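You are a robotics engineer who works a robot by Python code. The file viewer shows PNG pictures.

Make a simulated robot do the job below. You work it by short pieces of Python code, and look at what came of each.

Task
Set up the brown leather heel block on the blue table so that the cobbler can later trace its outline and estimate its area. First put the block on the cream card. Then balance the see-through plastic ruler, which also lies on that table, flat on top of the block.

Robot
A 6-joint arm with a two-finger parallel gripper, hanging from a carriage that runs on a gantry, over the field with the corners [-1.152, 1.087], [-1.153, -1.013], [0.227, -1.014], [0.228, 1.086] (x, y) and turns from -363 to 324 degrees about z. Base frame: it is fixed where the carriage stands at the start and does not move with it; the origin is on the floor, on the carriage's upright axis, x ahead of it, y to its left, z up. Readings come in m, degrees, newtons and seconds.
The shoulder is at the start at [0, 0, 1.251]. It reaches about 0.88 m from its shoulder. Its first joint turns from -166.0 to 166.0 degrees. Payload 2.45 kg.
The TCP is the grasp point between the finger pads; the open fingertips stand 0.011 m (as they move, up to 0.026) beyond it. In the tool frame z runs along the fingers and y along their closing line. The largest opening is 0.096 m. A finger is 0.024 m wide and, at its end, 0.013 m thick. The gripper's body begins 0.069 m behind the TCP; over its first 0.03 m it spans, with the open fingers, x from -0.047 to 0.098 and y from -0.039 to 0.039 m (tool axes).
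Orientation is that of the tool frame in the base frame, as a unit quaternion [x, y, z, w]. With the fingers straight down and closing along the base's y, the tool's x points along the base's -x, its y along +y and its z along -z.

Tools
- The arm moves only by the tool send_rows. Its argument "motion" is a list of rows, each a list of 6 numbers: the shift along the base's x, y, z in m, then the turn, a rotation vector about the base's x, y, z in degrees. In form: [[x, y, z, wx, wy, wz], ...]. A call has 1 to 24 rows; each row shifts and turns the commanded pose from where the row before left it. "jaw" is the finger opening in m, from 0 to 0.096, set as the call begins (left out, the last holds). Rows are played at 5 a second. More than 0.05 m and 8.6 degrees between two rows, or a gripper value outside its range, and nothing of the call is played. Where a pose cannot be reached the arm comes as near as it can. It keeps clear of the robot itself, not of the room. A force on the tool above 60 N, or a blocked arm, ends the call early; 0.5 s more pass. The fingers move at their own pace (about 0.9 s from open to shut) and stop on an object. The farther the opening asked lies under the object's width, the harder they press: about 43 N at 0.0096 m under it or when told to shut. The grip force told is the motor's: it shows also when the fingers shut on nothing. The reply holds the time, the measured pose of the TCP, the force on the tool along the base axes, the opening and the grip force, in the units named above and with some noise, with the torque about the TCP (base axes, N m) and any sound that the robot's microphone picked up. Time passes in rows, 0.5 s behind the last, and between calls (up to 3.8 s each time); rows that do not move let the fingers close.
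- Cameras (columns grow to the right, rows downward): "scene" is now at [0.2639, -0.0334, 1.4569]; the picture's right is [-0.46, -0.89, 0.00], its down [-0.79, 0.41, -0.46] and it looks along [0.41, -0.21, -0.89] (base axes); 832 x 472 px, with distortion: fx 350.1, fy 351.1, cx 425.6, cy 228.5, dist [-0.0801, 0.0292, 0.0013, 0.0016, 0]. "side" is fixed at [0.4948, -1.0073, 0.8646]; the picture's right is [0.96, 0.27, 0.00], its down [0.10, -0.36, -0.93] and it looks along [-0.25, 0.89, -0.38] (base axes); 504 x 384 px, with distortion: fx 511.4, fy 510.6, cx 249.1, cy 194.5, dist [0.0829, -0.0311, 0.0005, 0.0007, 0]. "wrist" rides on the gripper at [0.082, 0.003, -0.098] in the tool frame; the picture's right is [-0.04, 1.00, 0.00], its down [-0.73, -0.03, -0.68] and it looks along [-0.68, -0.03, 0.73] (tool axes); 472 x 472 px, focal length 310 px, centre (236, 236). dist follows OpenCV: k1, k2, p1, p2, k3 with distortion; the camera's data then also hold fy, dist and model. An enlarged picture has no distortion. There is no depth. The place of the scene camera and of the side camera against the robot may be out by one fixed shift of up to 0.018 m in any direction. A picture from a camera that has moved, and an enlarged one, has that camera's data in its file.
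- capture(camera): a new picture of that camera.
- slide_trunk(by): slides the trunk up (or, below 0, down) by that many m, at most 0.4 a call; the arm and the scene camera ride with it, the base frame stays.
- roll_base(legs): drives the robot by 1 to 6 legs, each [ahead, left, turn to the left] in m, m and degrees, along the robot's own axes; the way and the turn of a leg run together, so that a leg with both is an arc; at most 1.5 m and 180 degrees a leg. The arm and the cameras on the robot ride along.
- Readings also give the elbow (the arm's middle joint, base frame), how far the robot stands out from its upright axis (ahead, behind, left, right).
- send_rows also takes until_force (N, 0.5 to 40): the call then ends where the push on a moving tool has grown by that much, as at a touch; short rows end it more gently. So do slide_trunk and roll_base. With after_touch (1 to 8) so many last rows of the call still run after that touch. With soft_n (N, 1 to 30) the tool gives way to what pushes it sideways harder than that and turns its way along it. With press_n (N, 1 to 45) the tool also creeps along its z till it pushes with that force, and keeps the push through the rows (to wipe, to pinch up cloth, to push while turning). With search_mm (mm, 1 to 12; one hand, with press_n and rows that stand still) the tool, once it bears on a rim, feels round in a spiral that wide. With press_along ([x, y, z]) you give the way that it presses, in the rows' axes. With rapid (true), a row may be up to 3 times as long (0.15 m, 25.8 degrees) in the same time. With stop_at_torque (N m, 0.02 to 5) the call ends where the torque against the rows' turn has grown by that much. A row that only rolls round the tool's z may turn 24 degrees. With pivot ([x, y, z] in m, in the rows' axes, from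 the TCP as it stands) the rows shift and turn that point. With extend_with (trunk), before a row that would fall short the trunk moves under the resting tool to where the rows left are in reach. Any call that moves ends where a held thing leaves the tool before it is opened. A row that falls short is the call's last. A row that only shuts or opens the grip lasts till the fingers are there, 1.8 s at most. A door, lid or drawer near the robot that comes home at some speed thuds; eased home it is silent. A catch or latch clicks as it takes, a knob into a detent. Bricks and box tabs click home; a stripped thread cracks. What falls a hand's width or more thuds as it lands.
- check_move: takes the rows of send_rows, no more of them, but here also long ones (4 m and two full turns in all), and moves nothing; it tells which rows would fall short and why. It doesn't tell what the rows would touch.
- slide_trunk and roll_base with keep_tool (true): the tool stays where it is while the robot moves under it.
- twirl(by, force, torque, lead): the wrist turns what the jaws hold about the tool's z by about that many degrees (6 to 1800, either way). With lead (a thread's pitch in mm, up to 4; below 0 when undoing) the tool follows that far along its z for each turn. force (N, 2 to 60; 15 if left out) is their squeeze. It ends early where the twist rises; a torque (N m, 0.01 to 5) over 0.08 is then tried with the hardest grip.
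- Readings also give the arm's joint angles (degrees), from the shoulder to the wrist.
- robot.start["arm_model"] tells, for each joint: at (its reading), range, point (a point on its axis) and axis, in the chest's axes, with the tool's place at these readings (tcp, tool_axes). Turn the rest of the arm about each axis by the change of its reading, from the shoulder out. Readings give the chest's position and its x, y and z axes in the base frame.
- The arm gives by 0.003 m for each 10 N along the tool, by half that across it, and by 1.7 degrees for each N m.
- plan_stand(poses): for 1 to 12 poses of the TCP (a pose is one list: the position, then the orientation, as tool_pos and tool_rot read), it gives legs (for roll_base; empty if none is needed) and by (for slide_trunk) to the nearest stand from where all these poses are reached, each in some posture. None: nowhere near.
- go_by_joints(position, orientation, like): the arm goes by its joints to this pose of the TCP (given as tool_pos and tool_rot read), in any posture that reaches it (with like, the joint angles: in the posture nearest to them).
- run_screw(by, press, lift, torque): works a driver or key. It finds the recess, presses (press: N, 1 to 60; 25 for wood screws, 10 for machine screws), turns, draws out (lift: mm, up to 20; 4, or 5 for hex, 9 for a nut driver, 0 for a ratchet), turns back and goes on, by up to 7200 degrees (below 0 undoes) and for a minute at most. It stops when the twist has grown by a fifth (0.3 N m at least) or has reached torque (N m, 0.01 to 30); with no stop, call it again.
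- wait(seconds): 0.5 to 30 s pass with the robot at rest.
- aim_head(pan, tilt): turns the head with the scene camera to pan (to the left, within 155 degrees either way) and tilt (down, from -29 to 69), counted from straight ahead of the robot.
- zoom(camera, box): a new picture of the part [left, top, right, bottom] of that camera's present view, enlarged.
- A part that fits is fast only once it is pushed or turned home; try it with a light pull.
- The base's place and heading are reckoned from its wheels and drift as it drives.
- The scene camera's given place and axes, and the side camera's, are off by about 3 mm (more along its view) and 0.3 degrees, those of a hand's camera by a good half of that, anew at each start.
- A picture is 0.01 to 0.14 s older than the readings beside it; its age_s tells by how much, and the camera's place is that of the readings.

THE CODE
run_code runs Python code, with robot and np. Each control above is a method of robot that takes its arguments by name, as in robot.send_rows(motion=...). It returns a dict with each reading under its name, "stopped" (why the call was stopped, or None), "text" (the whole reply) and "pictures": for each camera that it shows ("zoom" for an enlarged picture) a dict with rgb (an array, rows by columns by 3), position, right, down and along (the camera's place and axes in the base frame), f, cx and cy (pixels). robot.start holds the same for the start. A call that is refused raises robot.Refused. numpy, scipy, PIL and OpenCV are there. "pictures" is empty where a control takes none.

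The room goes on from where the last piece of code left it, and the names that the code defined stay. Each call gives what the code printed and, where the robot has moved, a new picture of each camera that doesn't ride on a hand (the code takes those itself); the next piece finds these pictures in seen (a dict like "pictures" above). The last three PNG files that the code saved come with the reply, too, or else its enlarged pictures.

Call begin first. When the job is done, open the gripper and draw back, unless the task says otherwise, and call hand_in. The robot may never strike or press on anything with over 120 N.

Request:
begin()

```text
The code runs in /workdir/runs/start0.
clock: 0.0
tool_pos: [0.0825, -0.3876, 0.6813]
tool_rot: [0.0, 1.0, 0.0, 0.0]
ft_force: [0.2, 0.0, 0.0]
wrist_torque: [0.01, 0.0, 0.01]
opening: 0.096
finger_force: 0.0
joint angles: [78.0, 8.8, 0.0, 87.3, 0.0, -96.1, -78.0]
elbow: [0.0175, -0.0883, 0.9044]
trunk travel left (down, up): [-0.205, 0.397]
robot x, y, heading: [0.0006, 0.0012, 0.2]
stands out: [0.319, 0.094, 0.098, 0.457]
chest position: [0.0003, -0.0008, 1.2504]
chest axes: [[1.0, 0.0, 0.0], [0.0, 1.0, 0.0], [0.0, 0.0, 1.0]]
head pan, tilt: [-27.6, 62.4]
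at 0 s; pictures: scene, side
```

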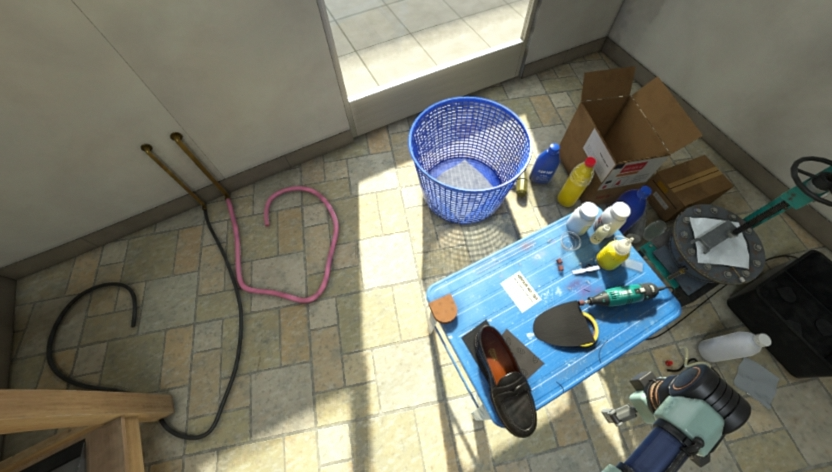

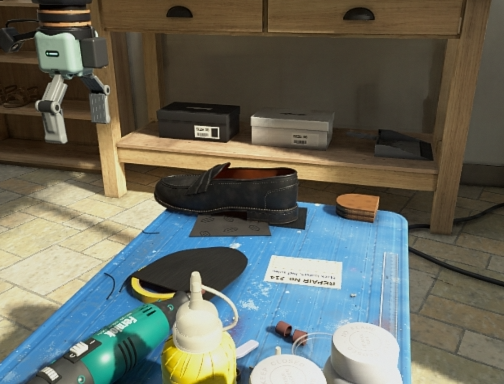

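```python
import json
print({k:v for k,v in robot.start.items() if k not in ('pictures','text')})
for k,p in robot.start['pictures'].items():
    print(k,{a:b for a,b in p.items() if a!='rgb'})
z1=robot.zoom(camera='scene',box=[410,200,610,380])
z2=robot.zoom(camera='side',box=[252,180,442,360])
w=robot.capture(camera='wrist')
from PIL import Image
Image.fromarray(z1['pictures']['zoom']['rgb']).save('a.png')
Image.fromarray(z2['pictures']['zoom']['rgb']).save('b.png')
Image.fromarray(w['pictures']['wrist']['rgb']).save('c.png')
print(z1['text'])
print({a:b for a,b in z1['pictures']['zoom'].items() if a!='rgb'})
print({a:b for a,b in w['pictures']['wrist'].items() if a!='rgb'})
```

```text
{'stopped': None, 'clock': 0.0, 'tool_pos': [0.0825, -0.3876, 0.6813], 'tool_rot': [0.0, 1.0, 0.0, 0.0], 'ft_force': [0.2, 0.0, 0.0], 'wrist_torque': [0.01, 0.0, 0.01], 'opening': 0.096, 'finger_force': 0.0, 'joint angles': [78.0, 8.8, 0.0, 87.3, 0.0, -96.1, -78.0], 'elbow': [0.0175, -0.0883, 0.9044], 'trunk travel left (down, up)': [-0.205, 0.397], 'robot x, y, heading': [0.0006, 0.0012, 0.2], 'stands out': [0.319, 0.094, 0.098, 0.457], 'chest position': [0.0003, -0.0008, 1.2504], 'chest axes': [[1.0, 0.0, 0.0], [0.0, 1.0, 0.0], [0.0, 0.0, 1.0]], 'head pan, tilt': [-27.6, 62.4], 'arm_model': {'at': [77.96, 8.75, 0.0, 87.35, 0.0, -96.1, -77.96], 'range': [[-164.0, 164.0], [-66.0, 124.0], [0.0, 0.0], [2.0, 147.0], [-164.0, 164.0], [-115.0, 55.0], [-172.0, 172.0]], 'point': [[0.0, 0.0, 0.1009], [0.0, 0.0, 0.0], [0.0034, -0.0158, -0.1049], [0.0188, -0.0879, -0.3443], [0.0397, -0.1863, -0.3702], [0.0826, -0.3873, -0.3483], [0.0826, -0.3873, -0.4183]], 'axis': [[0.0, 0.0, -1.0], [-0.978, -0.2086, 0.0], [0.0, 0.0, 0.0], [-0.978, -0.2086, 0.0], [0.2075, -0.9725, 0.1063], [-0.978, -0.2086, 0.0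], [0.0, 0.0, -1.0]], 'slides': [False, False, False, False, False, False, False], 'tcp': [0.0826, -0.3873, -0.5699], 'tool_axes': [[-1.0, 0.0, 0.0], [0.0, 1.0, 0.0], [0.0, 0.0, -1.0]]}}
scene {'position': array([ 0.2639, -0.0334,  1.4569]), 'right': array([-0.4628, -0.8865,  0.    ]), 'down': array([-0.7859,  0.4103, -0.4627]), 'along': array([ 0.4102, -0.2141, -0.8865]), 'f': 350.1, 'cx': 425.6, 'cy': 228.5, 'fy': 351.1, 'dist': array([-0.0801,  0.0292,  0.0013,  0.0016,  0.    ]), 'model': 'radial', 'age_s': 0.044}
wrist {'position': array([ 0.0013, -0.383 ,  0.7795]), 'right': array([0.0403, 0.9992, 0.001 ]), 'down': array([ 0.7334, -0.0303,  0.679 ]), 'along': array([ 0.6785, -0.0265, -0.7341]), 'f': 309.8, 'cx': 236.0, 'cy': 236.0, 'age_s': 0.035}
side {'position': array([ 0.4948, -1.0073,  0.8646]), 'right': array([0.9632, 0.2688, 0.    ]), 'down': array([ 0.1016, -0.3641, -0.9258]), 'along': array([-0.2489,  0.8917, -0.378 ]), 'f': 511.4, 'cx': 249.1, 'cy': 194.5, 'fy': 510.6, 'dist': array([ 0.0829, -0.0311,  0.0005,  0.0007,  0.    ]), 'model': 'radial', 'age_s': 0.019}
2.57 times; it has an f, cx and cy of its own
{'position': array([ 0.2639, -0.0334,  1.4569]), 'right': array([-0.4628, -0.8865,  0.    ]), 'down': array([-0.7859,  0.4103, -0.4627]), 'along': array([ 0.4102, -0.2141, -0.8865]), 'f': 898.7, 'cx': 192.9, 'cy': 74.6, 'age_s': 0.044}
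{'position': array([ 0.0013, -0.383 ,  0.7795]), 'right': array([0.0403, 0.9992, 0.001 ]), 'down': array([ 0.7334, -0.0303,  0.679 ]), 'along': array([ 0.6785, -0.0265, -0.7341]), 'f': 309.8, 'cx': 236.0, 'cy': 236.0, 'age_s': 0.035}
at 0 s; pictures: a.png, b.png, c.png
```

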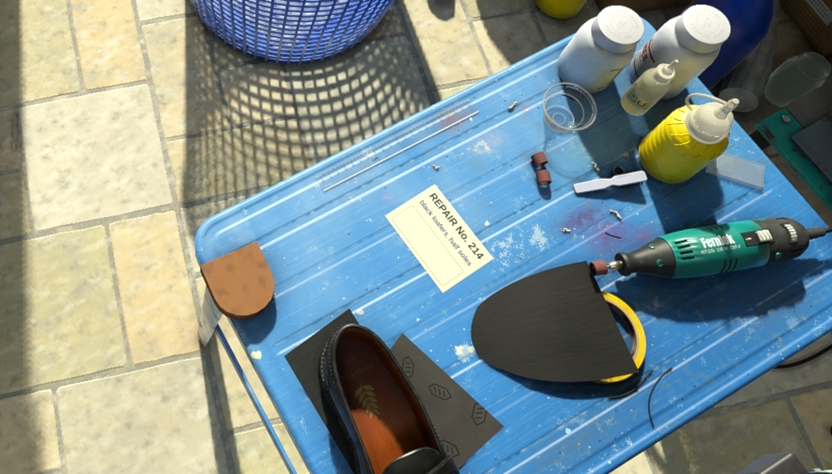

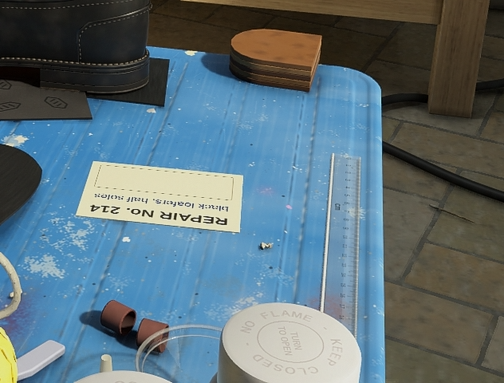

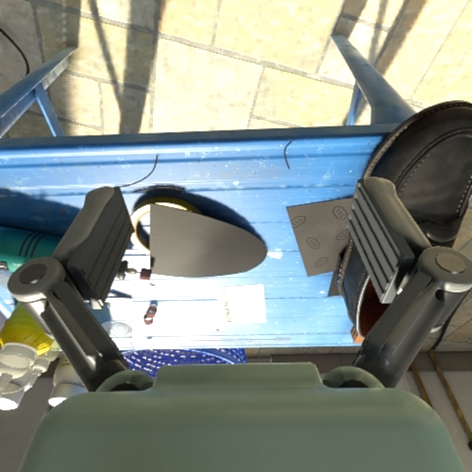

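```python
import cv2
from scipy.spatial.transform import Rotation as R
def ray(p,u,v):
    if 'dist' in p and p.get('dist') is not None:
        K=np.array([[p['f'],0,p['cx']],[0,p.get('fy',p['f']),p['cy']],[0,0,1]])
        x,y=cv2.undistortPoints(np.array([[[u,v]]],float),K,np.array(p['dist'],float))[0,0]
    else:
        x=(u-p['cx'])/p['f'];y=(v-p['cy'])/p.get('fy',p['f'])
    d=np.array(p['along'])+x*np.array(p['right'])+y*np.array(p['down'])
    return np.array(p['position']),d/np.linalg.norm(d)
def onz(p,u,v,z):
    o,d=ray(p,u,v); return o+d*(z-o[2])/d[2]
def tri(*obs):
    A=np.zeros((3,3));b=np.zeros(3);rs=[]
    for p,u,v in obs:
        o,d=ray(p,u,v);M=np.eye(3)-np.outer(d,d);A+=M;b+=M@o;rs.append((o,M))
    X=np.linalg.solve(A,b)
    return X,[float(np.linalg.norm(M@(X-o))) for o,M in rs]
def proj(p,X):
    d=np.array(X)-np.array(p['position'])
    x=d@p['right']/(d@p['along']);y=d@p['down']/(d@p['along'])
    if p.get('dist') is not None:
        k1,k2,p1,p2,k3=p['dist'];r2=x*x+y*y;s=1+k1*r2+k2*r2*r2+k3*r2**3
        x,y=x*s+2*p1*x*y+p2*(r2+2*x*x),y*s+p1*(r2+2*y*y)+2*p2*x*y
    return np.array([p['cx']+p['f']*x,p['cy']+p.get('fy',p['f'])*y])
def save(p,n):
    Image.fromarray(p['rgb']).save(n)
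def Z(cam,box,n=None):
    p=robot.zoom(camera=cam,box=box)['pictures']['zoom']
    if n: save(p,n)
    return p
np.set_printoptions(precision=4,suppress=True)
A=z1['pictures']['zoom'];B=z2['pictures']['zoom']
for n,a,b in [('card1',(434,184),(240,232)),('card2',(494,260),(76,217)),('card3',(444,293),(93,161)),('card4',(386,215),(243,176)),('rul',(324,190),(333,153)),('blk1',(257,241),(314,66)),('blk2',(201,266),(322,35))]:
    print(n,tri((A,*a),(B,*b)))
s1=Z('scene',[470,220,570,290],'a.png')
s2=Z('side',[350,235,440,345],'b.png')
s3=Z('side',[320,175,404,239],'c.png')
```

```text
card1 (array([ 0.4562, -0.4383,  0.5072]), [0.0005026053079490501, 0.0005026053079491201])
card2 (array([ 0.3559, -0.4461,  0.5056]), [0.001980794771087383, 0.0019807947710873764])
card3 (array([ 0.3509, -0.3773,  0.5071]), [0.001523351460988218, 0.0015233514609883196])
card4 (array([ 0.4507, -0.3706,  0.5072]), [0.0005642684928357644, 0.0005642684928357201])
rul (array([ 0.5065, -0.3249,  0.5084]), [0.00015576958352759782, 0.0001557695835274924])
blk1 (array([ 0.4865, -0.2258,  0.5277]), [0.0010996286271154822, 0.0010996286271154716])
blk2 (array([ 0.4899, -0.1605,  0.5274]), [0.0008114137091136032, 0.0008114137091136197])
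at 0 s; pictures: a.png, b.png, c.png
```

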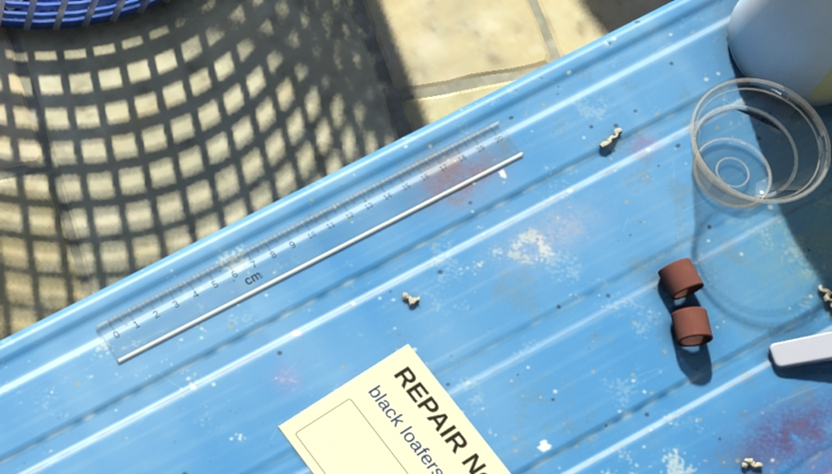

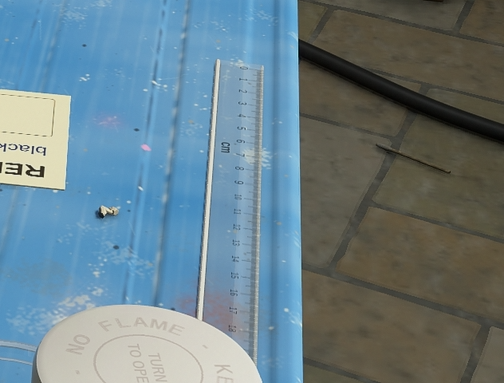

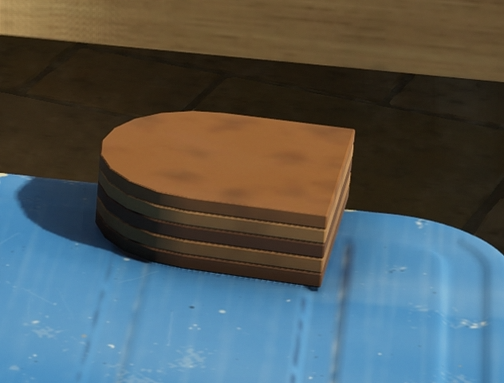

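```python
def quat_yaw(deg):
    return (R.from_euler('z',deg,degrees=True)*R.from_quat([0,1,0,0])).as_quat()
poses=[[0.455,-0.19,0.52,*quat_yaw(0)],[0.403,-0.408,0.52,*quat_yaw(0)],[0.52,-0.43,0.515,*quat_yaw(-90)],[0.52,-0.43,0.70,*quat_yaw(-90)],[0.455,-0.19,0.70,*quat_yaw(0)]]
poses=[[float(x) for x in p] for p in poses]
print(robot.plan_stand(poses=poses)['text'])
init_scene=Z('scene',[410,180,710,450],'a.png')
init_side=robot.capture(camera='side')['pictures']['side']
s4=Z('scene',[415,280,535,380],'b.png')
s5=Z('side',[140,140,420,300],'c.png')
for n,a in [('r1',(119,361)),('r2',(522,155)),('r3',(499,122)),('r4',(96,326))]:
    print(n,onz(s1,*a,0.508))
```

```text
legs: [[0.2244, -0.2999, 0.0]]
by: 0.0
r1 [ 0.5057 -0.3244  0.508 ]
r2 [ 0.5056 -0.535   0.508 ]
r3 [ 0.5238 -0.5355  0.508 ]
r4 [ 0.524 -0.324  0.508]
at 0 s; pictures: scene, side, a.png, b.png, c.png
```

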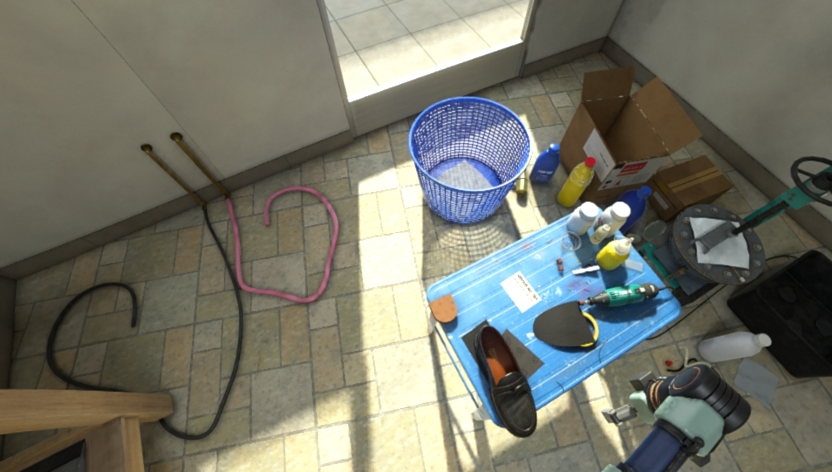

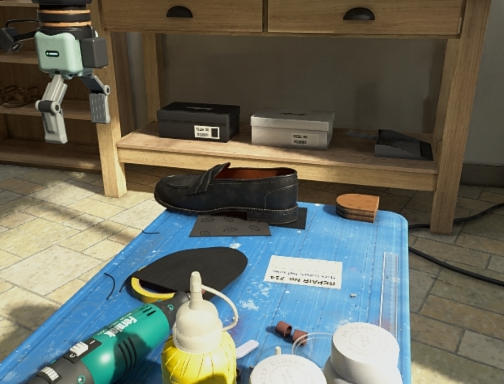

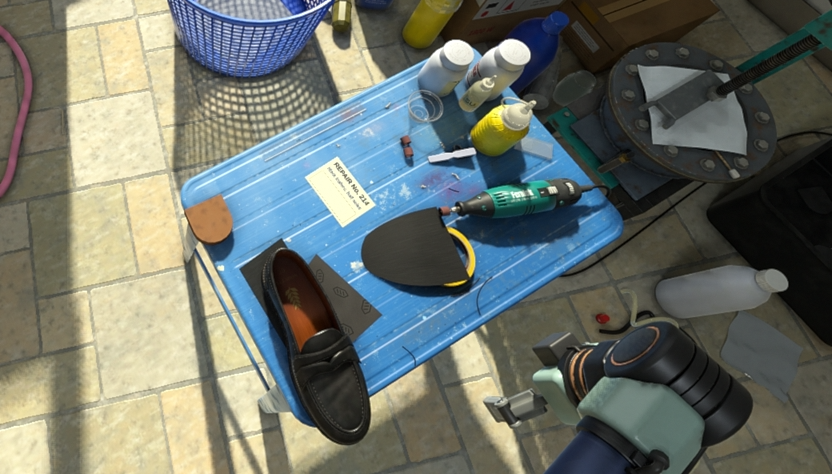

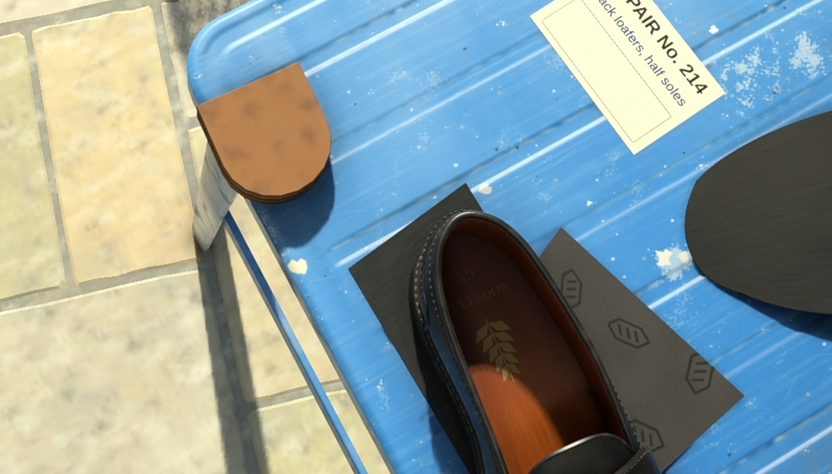

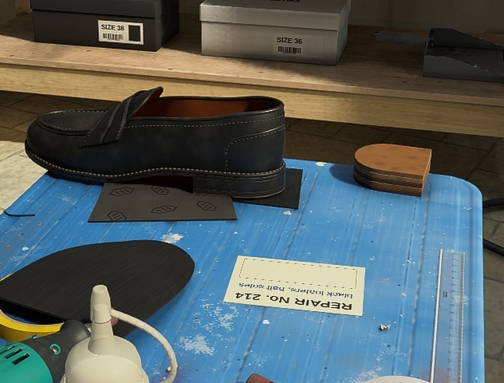

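```python
last=dict(robot.start)
def brief(r):
    print('t',r['clock'],'pos',r['tool_pos'],'rot',r['tool_rot'],'F',r['ft_force'],'T',r.get('wrist_torque'),'open',r['opening'],'grip',r['finger_force'],'stop',r['stopped'])
def do(r,show=True):
    global last
    last=r
    if show: brief(r)
    return r
def rows_to(pos,q=None,step=0.03,dstep=6.0,minn=1):
    d=np.array(pos)-np.array(last['tool_pos'])
    w=np.zeros(3) if q is None else (R.from_quat(q)*R.from_quat(last['tool_rot']).inv()).as_rotvec(degrees=True)
    n=int(max(minn,np.ceil(np.linalg.norm(d)/step),np.ceil(np.linalg.norm(w)/dstep)))
    return [[float(x) for x in np.r_[d/n,w/n]] for _ in range(n)]
def goto(pos,q=None,step=0.03,dstep=6.0,**kw):
    rows=rows_to(pos,q,step,dstep)
    for i in range(0,len(rows),24):
        r=do(robot.send_rows(motion=rows[i:i+24],**kw))
        if r['stopped']: print(r['text']);break
    return r
def W(n=None):
    p=robot.capture(camera='wrist')['pictures']['wrist']
    if n: save(p,n)
    return p
r=goto([0.0825,-0.3876,0.78])
print(robot.check_move(motion=rows_to([0.25,-0.15,0.78]))['text'])
r=goto([0.25,-0.15,0.78])
print(r['text'])
r=do(robot.roll_base(legs=[[0.15,-0.22,0]]))
print(r['text'])
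```

```text
t 1.3 pos [0.0826, -0.3873, 0.7796] rot [0.0, 1.0, -0.001, 0.0] F [0.2, 0.7, 0.5] T [-0.02, 0.0, 0.02] open 0.096 grip 0.0 stop None
would fall short: row 3, 7 (row 3: joint 5 at its end (1 is at the shoulder); short by 0.02 m and 0.0 degrees; the last pose is in reach with the trunk moved by 0.05 m; with extend_with the robot looks for a place from which the rows are in reach)
t 2.3 pos [0.1077, -0.3487, 0.78] rot [0.0, 1.0, 0.0, 0.0] F [-1.3, 0.0, 0.3] T [0.0, 0.01, 0.0] open 0.096 grip 0.1 stop None
clock: 2.3
tool_pos: [0.1077, -0.3487, 0.78]
tool_rot: [0.0, 1.0, 0.0, 0.0]
ft_force: [-1.3, 0.0, 0.3]
wrist_torque: [0.0, 0.01, 0.0]
opening: 0.096
finger_force: 0.1
joint angles: [72.6, 6.3, 0.0, 109.1, 0.0, -115.4, -72.6]
elbow: [0.0202, -0.0699, 0.9036]
out of reach, approached as far as the arm can: row 2 (row 2: joint 5 at its end (1 is at the shoulder); short by 0.01 m and 0.0 degrees)
joints allow a turn about the tool's z of: [240.0, -100.0]
trunk travel left (down, up): [-0.205, 0.397]
robot x, y, heading: [0.0006, 0.0012, 0.2]
stands out: [0.319, 0.094, 0.098, 0.418]
chest position: [0.0003, -0.0008, 1.2504]
chest axes: [[1.0, 0.0, 0.0], [0.0, 1.0, 0.0], [0.0, 0.0, 1.0]]
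head pan, tilt: [-27.6, 62.4]
t 4.4 pos [0.2564, -0.5672, 0.78] rot [0.0, 1.0, 0.0, 0.0] F [-0.4, -1.2, -0.1] T [-0.03, -0.02, 0.0] open 0.096 grip 0.1 stop None
clock: 4.4
tool_pos: [0.2564, -0.5672, 0.78]
tool_rot: [0.0, 1.0, 0.0, 0.0]
ft_force: [-0.4, -1.2, -0.1]
wrist_torque: [-0.03, -0.02, 0.0]
opening: 0.096
finger_force: 0.1
joint angles: [72.6, 6.3, 0.0, 109.1, 0.0, -115.4, -72.6]
elbow: [0.1687, -0.2907, 0.9019]
trunk travel left (down, up): [-0.205, 0.397]
robot x, y, heading: [0.1484, -0.2207, 0.1]
stands out: [0.319, 0.094, 0.097, 0.418]
chest position: [0.145, -0.2188, 1.251]
chest axes: [[1.0, 0.0015, 0.0], [-0.0015, 1.0, -0.0001], [0.0, 0.0001, 1.0]]
head pan, tilt: [-27.6, 62.4]
at 4 s; pictures: scene, side
```

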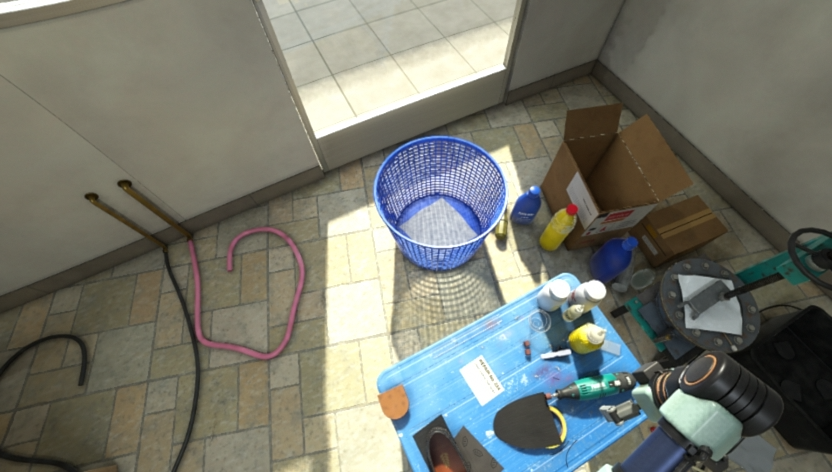

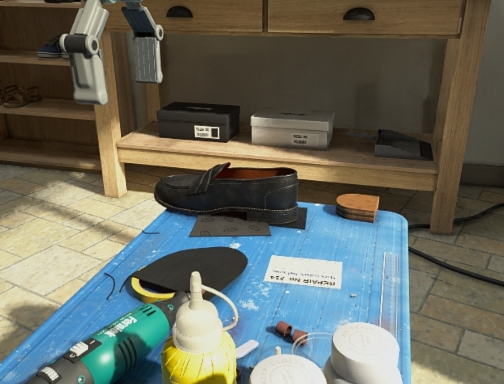

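```python
def safe_goto(pos,q=None,**kw):
    rows=rows_to(pos,q,kw.get('step',0.03),kw.get('dstep',6.0))
    t=robot.check_move(motion=rows[:24])['text']
    if 'fall short' in t and not t.startswith('no') :
        print('CHECK:',t); return None
    return goto(pos,q,**kw)
print(robot.check_move(motion=rows_to([0.43,-0.41,0.72]))['text'])
r=safe_goto([0.43,-0.41,0.72],quat_yaw(0))
r=safe_goto([0.43,-0.41,0.64],quat_yaw(0))
w1=W('a.png')
print(r['text'])
r=robot.aim_head(pan=-45,tilt=69); do(r)
```

```text
every row is in reach
t 6.7 pos [0.4296, -0.4111, 0.7179] rot [0.0, 1.0, -0.002, -0.001] F [-0.1, -0.5, 0.7] T [0.04, -0.05, 0.0] open 0.096 grip 0.1 stop None
t 7.8 pos [0.4312, -0.4095, 0.6391] rot [-0.001, 1.0, 0.001, 0.0] F [-0.5, 0.4, 0.4] T [-0.01, -0.02, 0.0] open 0.096 grip 0.0 stop None
clock: 7.8
tool_pos: [0.4312, -0.4095, 0.6391]
tool_rot: [-0.001, 1.0, 0.001, 0.0]
ft_force: [-0.5, 0.4, 0.4]
wrist_torque: [-0.01, -0.02, 0.0]
opening: 0.096
finger_force: 0.0
joint angles: [33.8, 0.3, 0.0, 89.7, 0.0, -90.1, -33.8]
elbow: [0.179, -0.2389, 0.8981]
joints allow a turn about the tool's z of: [200.0, -130.0]
trunk travel left (down, up): [-0.205, 0.397]
robot x, y, heading: [0.1486, -0.2212, 0.1]
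stands out: [0.336, 0.096, 0.098, 0.26]
chest position: [0.1452, -0.2192, 1.251]
chest axes: [[1.0, 0.0015, 0.0], [-0.0015, 1.0, 0.0], [0.0, 0.0, 1.0]]
head pan, tilt: [-27.6, 62.4]
t 9.0 pos [0.4311, -0.4095, 0.6394] rot [-0.001, 1.0, 0.0, 0.001] F [0.5, -0.1, 0.5] T [-0.01, 0.02, 0.0] open 0.096 grip 0.1 stop None
at 9 s; pictures: scene, side, a.png
```

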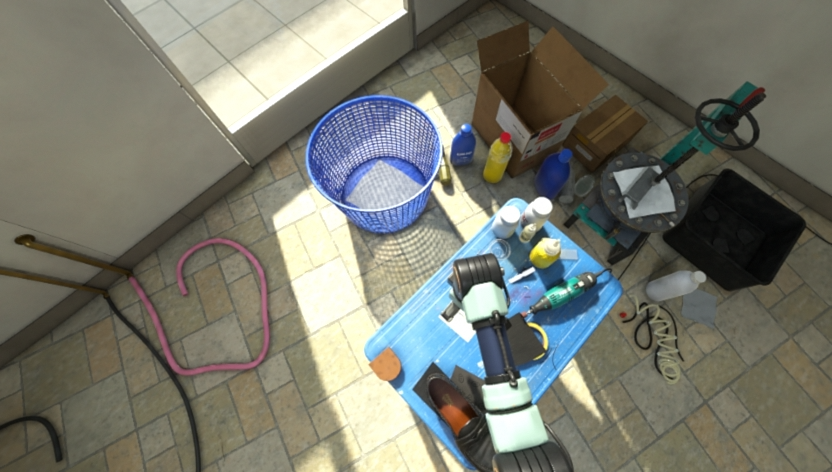

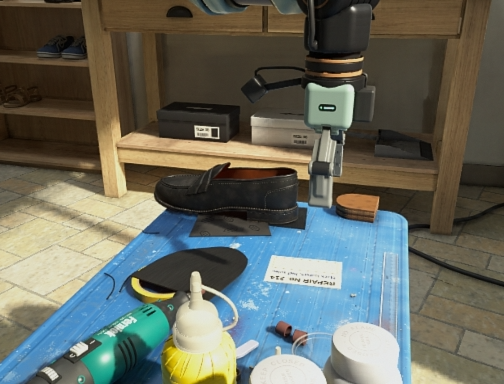

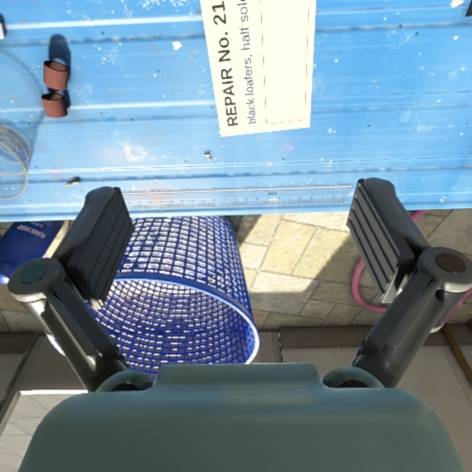

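```python
r=safe_goto([0.365,-0.45,0.64],quat_yaw(0))
w2=W(); z2w=Z('wrist',[160,20,400,260],'a.png')
r=safe_goto([0.385,-0.34,0.66],quat_yaw(0))
w3=W(); z3w=Z('wrist',[60,0,300,240],'b.png')
r=safe_goto([0.43,-0.20,0.66],quat_yaw(0))
w4=W('c.png'); z4w=Z('wrist',[140,20,340,220]); save(z4w,'d_.png') if False else None
```

```text
t 10.0 pos [0.3625, -0.4496, 0.6398] rot [-0.001, 1.0, 0.001, 0.001] F [0.0, 0.2, 0.4] T [-0.02, 0.02, 0.0] open 0.096 grip 0.1 stop None
t 11.2 pos [0.385, -0.3398, 0.6594] rot [-0.001, 1.0, -0.003, -0.001] F [0.6, -0.1, 0.4] T [0.0, -0.02, 0.0] open 0.096 grip 0.2 stop None
t 12.7 pos [0.4296, -0.2002, 0.6599] rot [0.004, 1.0, 0.003, -0.001] F [0.9, 0.4, -0.6] T [0.04, -0.01, 0.0] open 0.096 grip 0.0 stop None
at 13 s; pictures: scene, side, a.png, b.png, c.png
```

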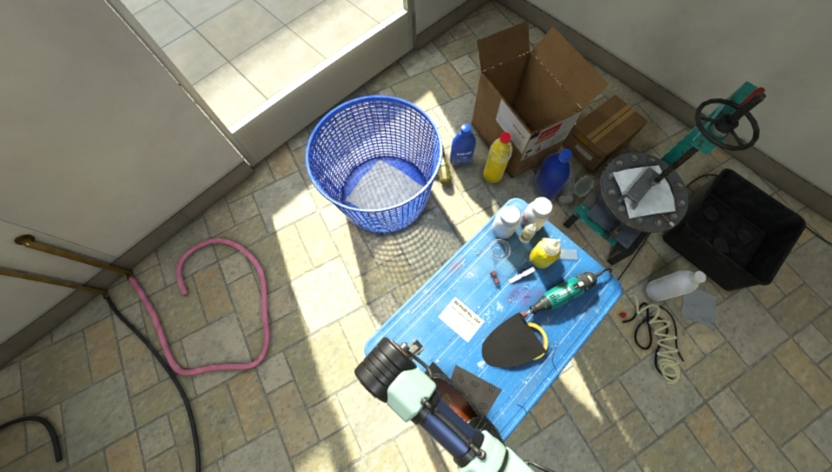

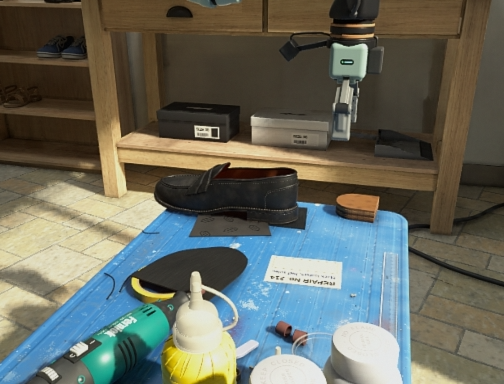

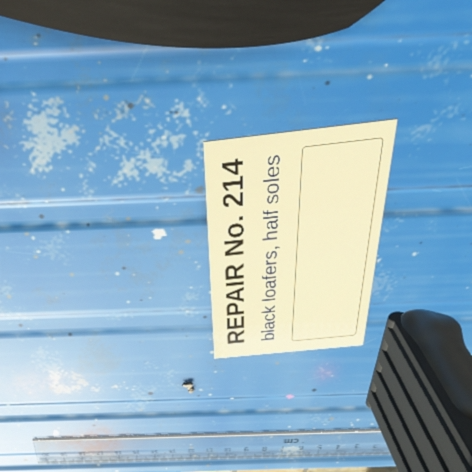

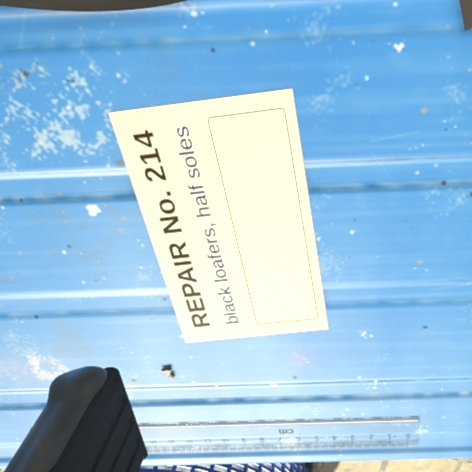

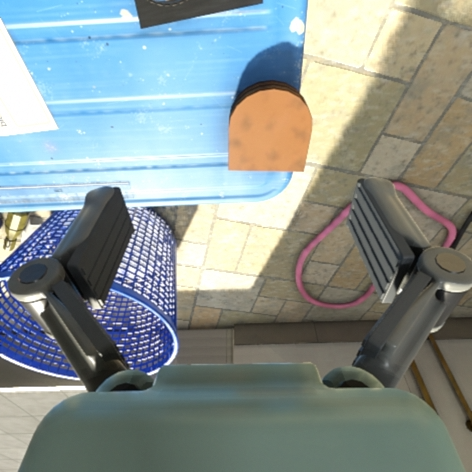

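```python
cardpts={}
for n,a,b in [('c2',(203.5,142),(108.5,112)),('c3',(398,119),(292,88)),('c4',(363,345),(328,329)),('c1',(214.5,358),(186,342.5))]:
    X,e=tri((z2w,*a),(z3w,*b));cardpts[n]=X;print(n,X,e)
print(tri((w1,221,136),(z2w,214.5,358),(z3w,186,342.5)))
print(tri((w1,310,127),(z2w,363,345),(z3w,328,329),(w4,58,129)))
save(z4w,'a.png')
r=safe_goto([0.455,-0.165,0.62],quat_yaw(0))
w5=W('c.png'); z5w=Z('wrist',[110,0,330,220],'b.png')
```

```text
c2 [ 0.3581 -0.4299  0.5048] [2.6187795687951415e-05, 2.6187795687882822e-05]
c3 [ 0.3528 -0.361   0.5056] [4.984137418746498e-05, 4.984137418743323e-05]
c4 [ 0.4513 -0.3538  0.5052] [0.00014439217825424418, 0.00014439217825407691]
c1 [ 0.4568 -0.4225  0.5041] [0.00013993395328738416, 0.00013993395328730507]
(array([ 0.4563, -0.422 ,  0.5047]), [0.0008568814995324627, 0.0005436362445650614, 0.00040922537341890673])
(array([ 0.4527, -0.3525,  0.5029]), [0.0012854971728062218, 0.0003270786761556958, 0.0014017917007191562, 0.0005685011992287027])
t 13.6 pos [0.4533, -0.1645, 0.6213] rot [-0.001, 1.0, 0.001, -0.001] F [-0.2, -0.3, -0.1] T [0.0, -0.01, 0.0] open 0.096 grip 0.0 stop None
at 14 s; pictures: scene, side, a.png, c.png, b.png
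```

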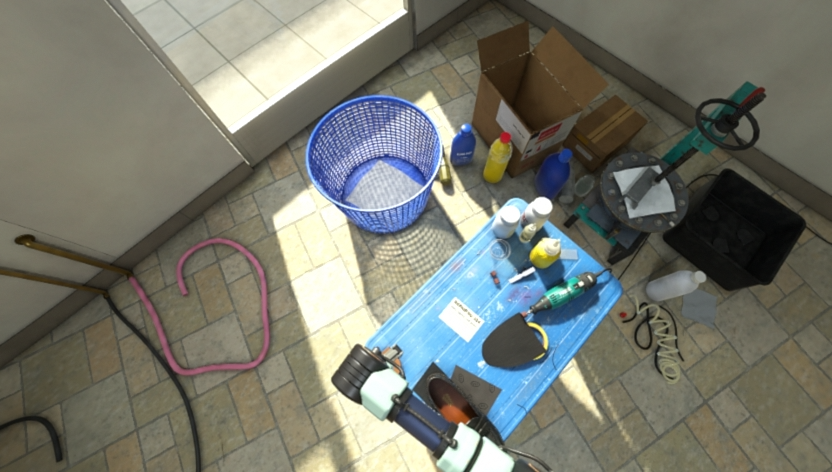

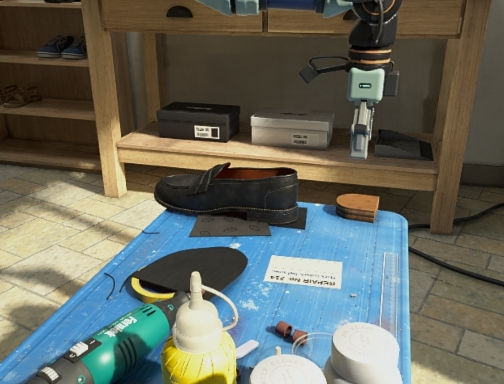

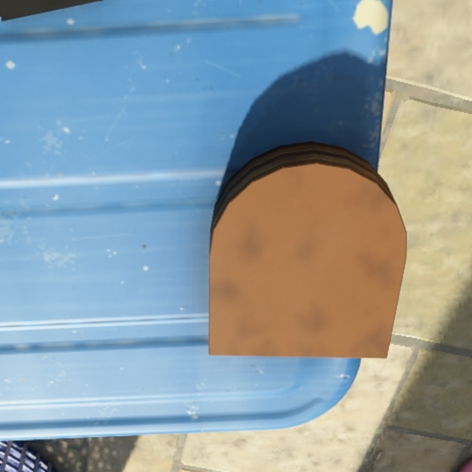

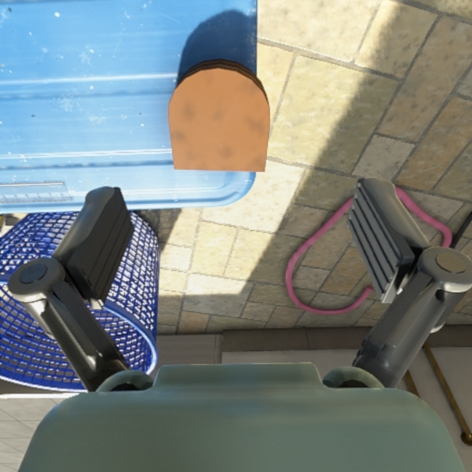

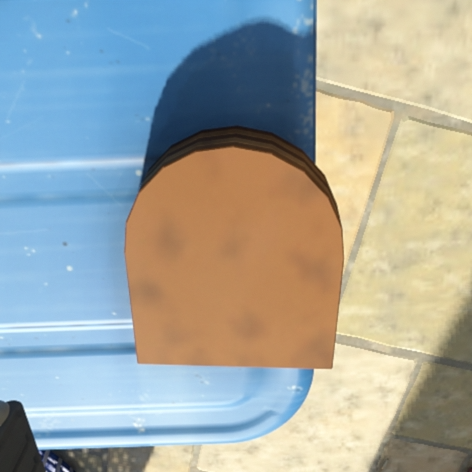

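```python
b1,e=tri((z4w,209,354),(z5w,137,363));print(b1,e)
b2,e=tri((z4w,387,357.5),(z5w,333,368.5));print(b2,e)
print(np.linalg.norm(b1-b2))
for zt in (0.526,0.528):
    print(zt)
    for p,pts in ((z4w,[(209,354),(387,357.5),(407,240),(209.5,252),(315,163)]),(z5w,[(137,363),(333,368.5),(344,250),(125,245),(235,146)])):
        print(np.array([onz(p,*a,zt)[:2] for a in pts]).round(4).tolist())
print('table edge',onz(z5w,315,100,0.505),onz(z5w,314,160,0.505),onz(z5w,312,370,0.505))
print('bottom round',onz(z5w,238,127,0.505),onz(z4w,312,143,0.505))
# shoe heel top from the fixed cameras
print('shoe',tri((s4,470,211),(s5,283,100)))
```

```text
[ 0.4885 -0.2085  0.5229] [0.00041880726420047887, 0.00041880726420050505]
[ 0.4948 -0.1423  0.5207] [0.00044694551525271373, 0.00044694551525250795]
0.0664809482251183
0.526
[[0.4862, -0.2083], [0.491, -0.1436], [0.4476, -0.1414], [0.4484, -0.2057], [0.4224, -0.1721]]
[[0.4872, -0.2078], [0.4921, -0.1428], [0.4525, -0.1405], [0.4483, -0.2044], [0.4235, -0.1704]]
0.528
[[0.4851, -0.2082], [0.4898, -0.144], [0.4468, -0.1419], [0.4475, -0.2056], [0.4218, -0.1723]]
[[0.4861, -0.2073], [0.4909, -0.143], [0.4517, -0.1407], [0.4476, -0.204], [0.423, -0.1702]]
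table edge [ 0.4179 -0.1481  0.505 ] [ 0.4335 -0.1483  0.505 ] [ 0.505  -0.1487  0.505 ]
bottom round [ 0.4238 -0.1703  0.505 ] [ 0.4228 -0.171   0.505 ]
shoe (array([ 0.3597, -0.2514,  0.5951]), [0.0019971760289593725, 0.001997176028959414])
at 14 s; pictures: none, as the robot has not moved
```

```python
r=safe_goto([0.4634,-0.1736,0.575],quat_yaw(-4.2),step=0.02)
r=goto([0.4634,-0.1736,0.56],quat_yaw(-4.2),step=0.01)
w6=W('a.png')
Z('side',[250,60,420,240],'b.png')
print(r['text'])
```

```text
t 14.7 pos [0.4656, -0.1737, 0.5746] rot [0.035, 0.999, 0.0, 0.001] F [-1.1, -0.3, -0.2] T [0.01, -0.02, -0.01] open 0.096 grip 0.1 stop None
t 15.7 pos [0.465, -0.1746, 0.5611] rot [0.035, 0.999, 0.0, 0.001] F [-0.6, 0.0, -0.6] T [0.01, 0.01, 0.0] open 0.096 grip 0.2 stop None
clock: 15.7
tool_pos: [0.465, -0.1746, 0.5611]
tool_rot: [0.035, 0.999, 0.0, 0.001]
ft_force: [-0.6, 0.0, -0.6]
wrist_torque: [0.01, 0.01, 0.0]
opening: 0.096
finger_force: 0.2
joint angles: [-8.0, 0.2, 0.0, 74.6, 0.0, -74.7, 12.1]
elbow: [0.1848, -0.2134, 0.8951]
joints allow a turn about the tool's z of: [160.0, -180.0]
trunk travel left (down, up): [-0.205, 0.397]
robot x, y, heading: [0.1486, -0.2212, 0.1]
stands out: [0.367, 0.094, 0.114, 0.128]
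chest position: [0.1455, -0.2195, 1.2506]
chest axes: [[1.0, 0.0015, -0.0001], [-0.0015, 1.0, 0.0], [0.0001, 0.0, 1.0]]
head pan, tilt: [-45.0, 68.8]
at 16 s; pictures: scene, side, a.png, b.png
```

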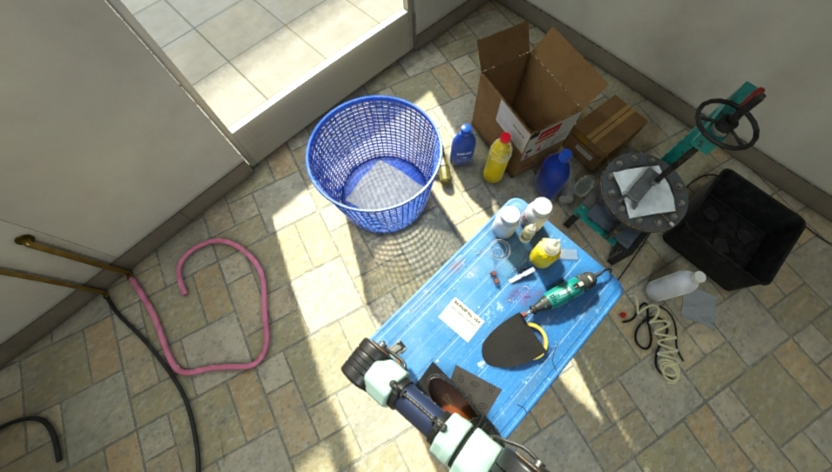

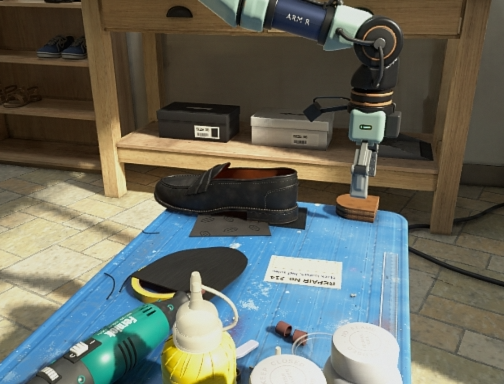

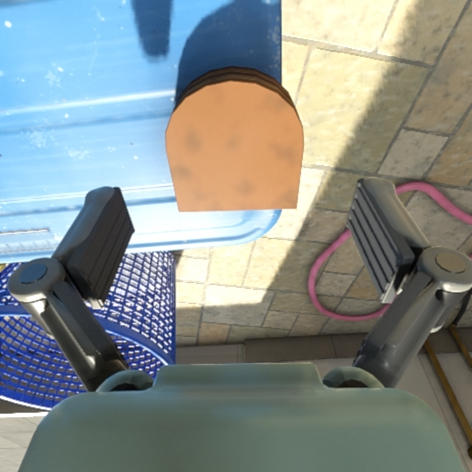

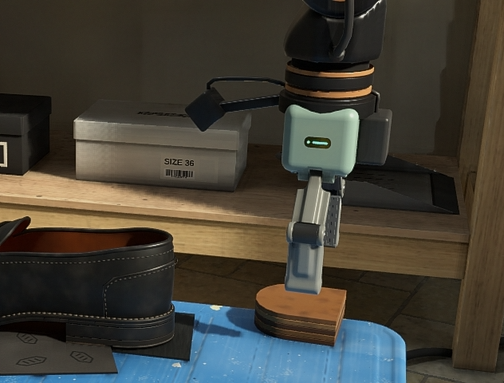

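```python
print(tri((z4w,209,354),(z5w,137,363),(w6,178,211)))
print(tri((z4w,387,357.5),(z5w,333,368.5),(w6,297.5,208.5)))
print([onz(w6,*a,0.526) for a in [(178,211),(297.5,208.5),(303.5,138),(165,145),(233,81)]])
r=goto([0.4634,-0.1736,0.531],quat_yaw(-4.2),step=0.008,until_force=4)
w7=W('a.png')
Z('side',[280,110,420,240],'b.png')
```

```text
(array([ 0.4887, -0.209 ,  0.5216]), [0.00047158725834426816, 0.000891244144320586, 0.0011343042201181865])
(array([ 0.496 , -0.1419,  0.5186]), [0.0003828531985351137, 0.0005830397820523593, 0.0003014500261948121])
[array([ 0.4843, -0.2082,  0.526 ]), array([ 0.4899, -0.1428,  0.526 ]), array([ 0.4492, -0.141 ,  0.526 ]), array([ 0.4455, -0.2049,  0.526 ]), array([ 0.4215, -0.1702,  0.526 ])]
t 17.4 pos [0.4624, -0.1713, 0.5305] rot [0.039, 0.999, -0.001, 0.001] F [-0.5, -0.4, 0.3] T [-0.02, -0.01, -0.02] open 0.096 grip 0.1 stop None
at 17 s; pictures: scene, side, a.png, b.png
```

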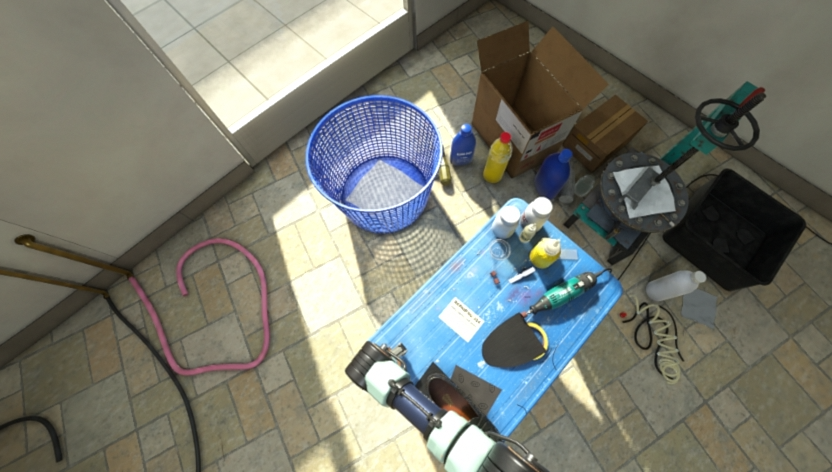

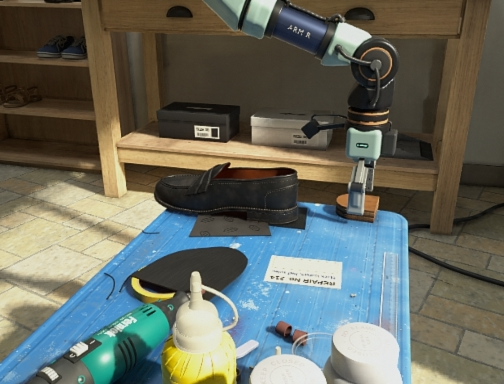

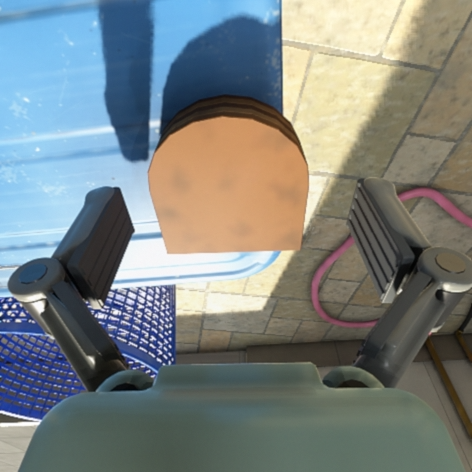

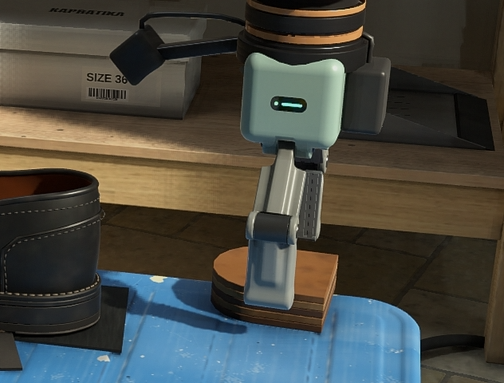

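```python
print(tri((w6,178,211),(w7,167.5,253.5)),tri((w6,297.5,208.5),(w7,301.5,249.5)))
print(tri((z5w,137,363),(w7,167.5,253.5)),tri((z5w,333,368.5),(w7,301.5,249.5)))
print(tri((z4w,209,354),(w7,167.5,253.5)),tri((z4w,387,357.5),(w7,301.5,249.5)))
for zt in (0.520,0.523,0.526):
    P=np.array([onz(w7,*a,zt) for a in [(167.5,253.5),(301.5,249.5),(309,170),(148,175),(228,116)]])
    print(zt,P[:,:2].round(4).tolist(),np.linalg.norm(P[0]-P[1]))
r=do(robot.wait(seconds=0.5))
w7b=W()
print(w7['position'],w7b['position'],w7['along'],w7b['along'])
print(np.abs(w7['rgb'].astype(int)-w7b['rgb']).mean())
```

```text
(array([ 0.4877, -0.2095,  0.5216]), [0.00013197643011925774, 0.00013197643011918263]) (array([ 0.4948, -0.1426,  0.5198]), [0.0007736091994161447, 0.0007736091994161185])
(array([ 0.4915, -0.2103,  0.5182]), [0.0006236961505175989, 0.0006236961505177262]) (array([ 0.4976, -0.1424,  0.517 ]), [0.0004390680299299173, 0.0004390680299298843])
(array([ 0.4881, -0.2089,  0.5219]), [0.000603990755247825, 0.0006039907552479598]) (array([ 0.4941, -0.143 ,  0.5207]), [0.0005695289435859557, 0.0005695289435860743])
0.52 [[0.4894, -0.21], [0.4945, -0.1434], [0.4496, -0.1415], [0.4442, -0.2056], [0.4245, -0.1705]] 0.06683654808314882
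0.523 [[0.4864, -0.2087], [0.4914, -0.1439], [0.4477, -0.1421], [0.4425, -0.2044], [0.4233, -0.1702]] 0.06497825666285736
0.526 [[0.4834, -0.2074], [0.4883, -0.1445], [0.4459, -0.1427], [0.4407, -0.2032], [0.4221, -0.17]] 0.0631199652425659
t 17.9 pos [0.4621, -0.1715, 0.5305] rot [0.039, 0.999, -0.001, 0.001] F [0.2, 0.0, 0.6] T [-0.02, 0.0, 0.0] open 0.096 grip 0.1 stop None
[ 0.3822 -0.1626  0.6279] [ 0.3819 -0.1628  0.6279] [ 0.6754 -0.081  -0.7331] [ 0.6754 -0.0809 -0.7331]
9.7036172555779
at 18 s; pictures: scene, side
```

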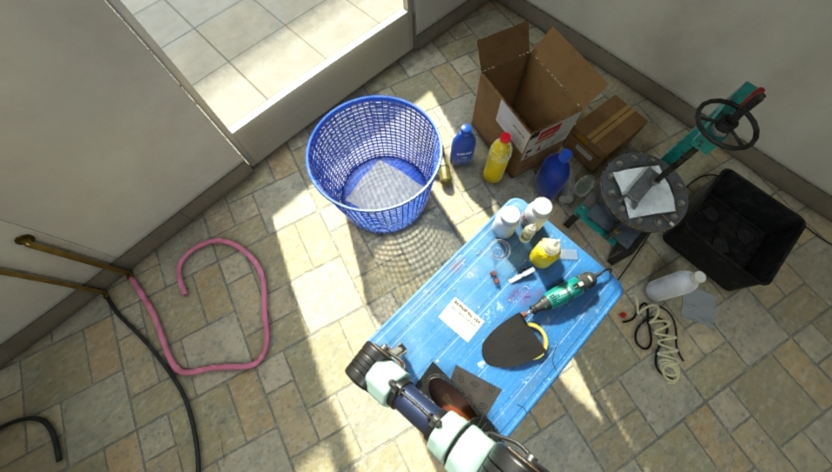

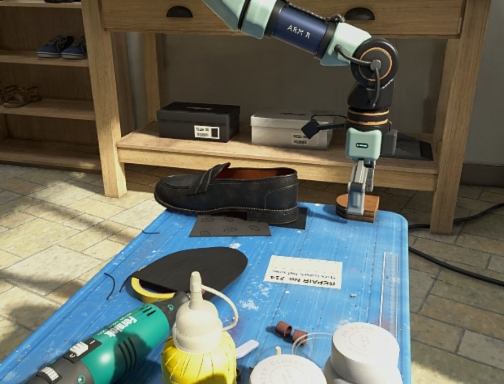

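```python
r=do(robot.send_rows(motion=[[0.0015,-0.0012,-0.001,0,0,0]]*2,until_force=4))
r=do(robot.send_rows(motion=[[0]*6]*2,jaw=0.074))
w8=W('c.png')
r=do(robot.send_rows(motion=[[0]*6]*4,jaw=0.059))
print(r['text'])
w9=W('a.png')
Z('side',[310,160,400,240],'b.png')
```

```text
t 18.8 pos [0.4676, -0.1743, 0.5276] rot [0.039, 0.999, -0.001, 0.001] F [0.0, -1.0, -1.1] T [0.0, 0.01, -0.03] open 0.096 grip 0.2 stop None
t 19.8 pos [0.4677, -0.1739, 0.5276] rot [0.039, 0.999, -0.001, 0.001] F [-0.7, -0.4, -0.5] T [0.01, 0.0, 0.0] open 0.0739 grip 0.0 stop None
t 21.9 pos [0.4653, -0.1721, 0.5272] rot [0.039, 0.999, -0.001, 0.001] F [0.3, -0.7, 0.0] T [0.05, -0.05, -0.04] open 0.0658 grip 26.8 stop None
clock: 21.9
tool_pos: [0.4653, -0.1721, 0.5272]
tool_rot: [0.039, 0.999, -0.001, 0.001]
ft_force: [0.3, -0.7, 0.0]
mean force: [0.39, -0.17, 0.53]
wrist_torque: [0.05, -0.05, -0.04]
opening: 0.0658
finger_force: 26.8
joint angles: [-8.1, 3.0, 0.0, 64.6, 0.0, -67.5, 12.7]
elbow: [0.2006, -0.2107, 0.9013]
joints allow a turn about the tool's z of: [160.0, -180.0]
trunk travel left (down, up): [-0.205, 0.397]
robot x, y, heading: [0.1486, -0.2212, 0.1]
stands out: [0.367, 0.094, 0.099, 0.128]
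chest position: [0.1455, -0.2195, 1.2506]
chest axes: [[1.0, 0.0015, 0.0], [-0.0015, 1.0, 0.0], [0.0, 0.0, 1.0]]
head pan, tilt: [-45.0, 68.8]
at 22 s; pictures: scene, side, c.png, a.png, b.png
```

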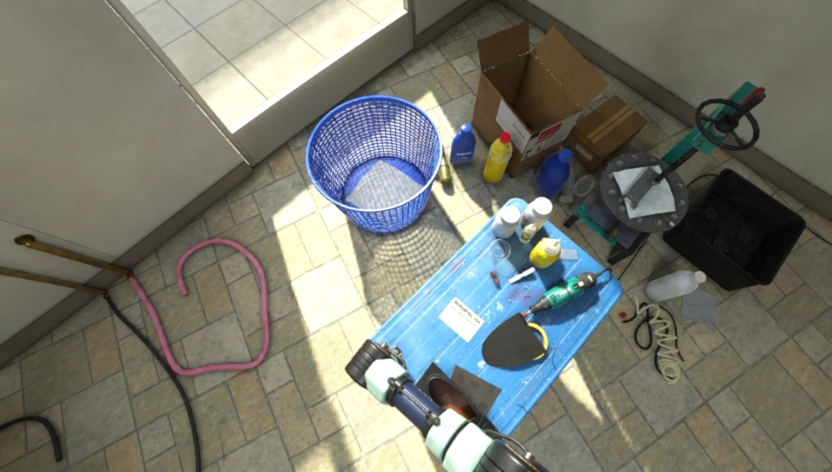

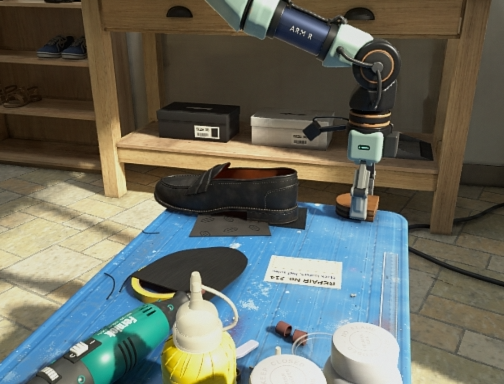

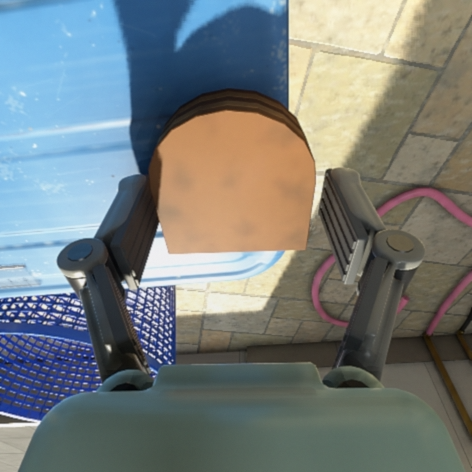

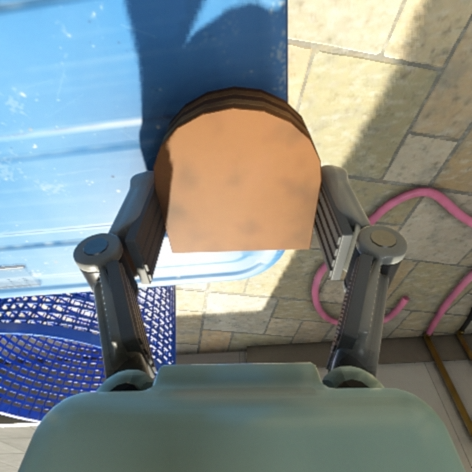

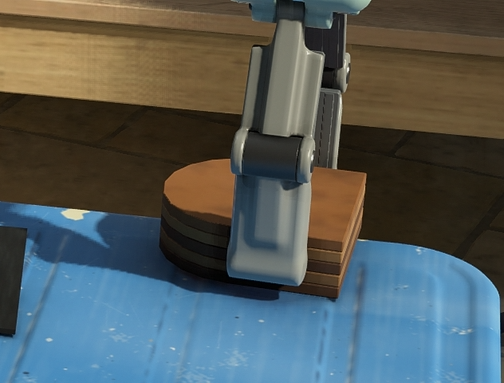

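```python
r=do(robot.send_rows(motion=[[0,0,0.005,0,0,0]]*2+[[0,0,0.015,0,0,0]]*5+[[0]*6]*3))
print(r.get('mean force'))
w10=W('a.png')
Z('side',[290,100,420,240],'b.png')
```

```text
t 24.0 pos [0.4657, -0.1742, 0.6118] rot [0.039, 0.999, -0.001, 0.001] F [0.0, 0.4, -1.1] T [0.02, -0.01, -0.05] open 0.0658 grip 26.9 stop None
[-0.3, 0.29, -0.24]
at 24 s; pictures: scene, side, a.png, b.png
```

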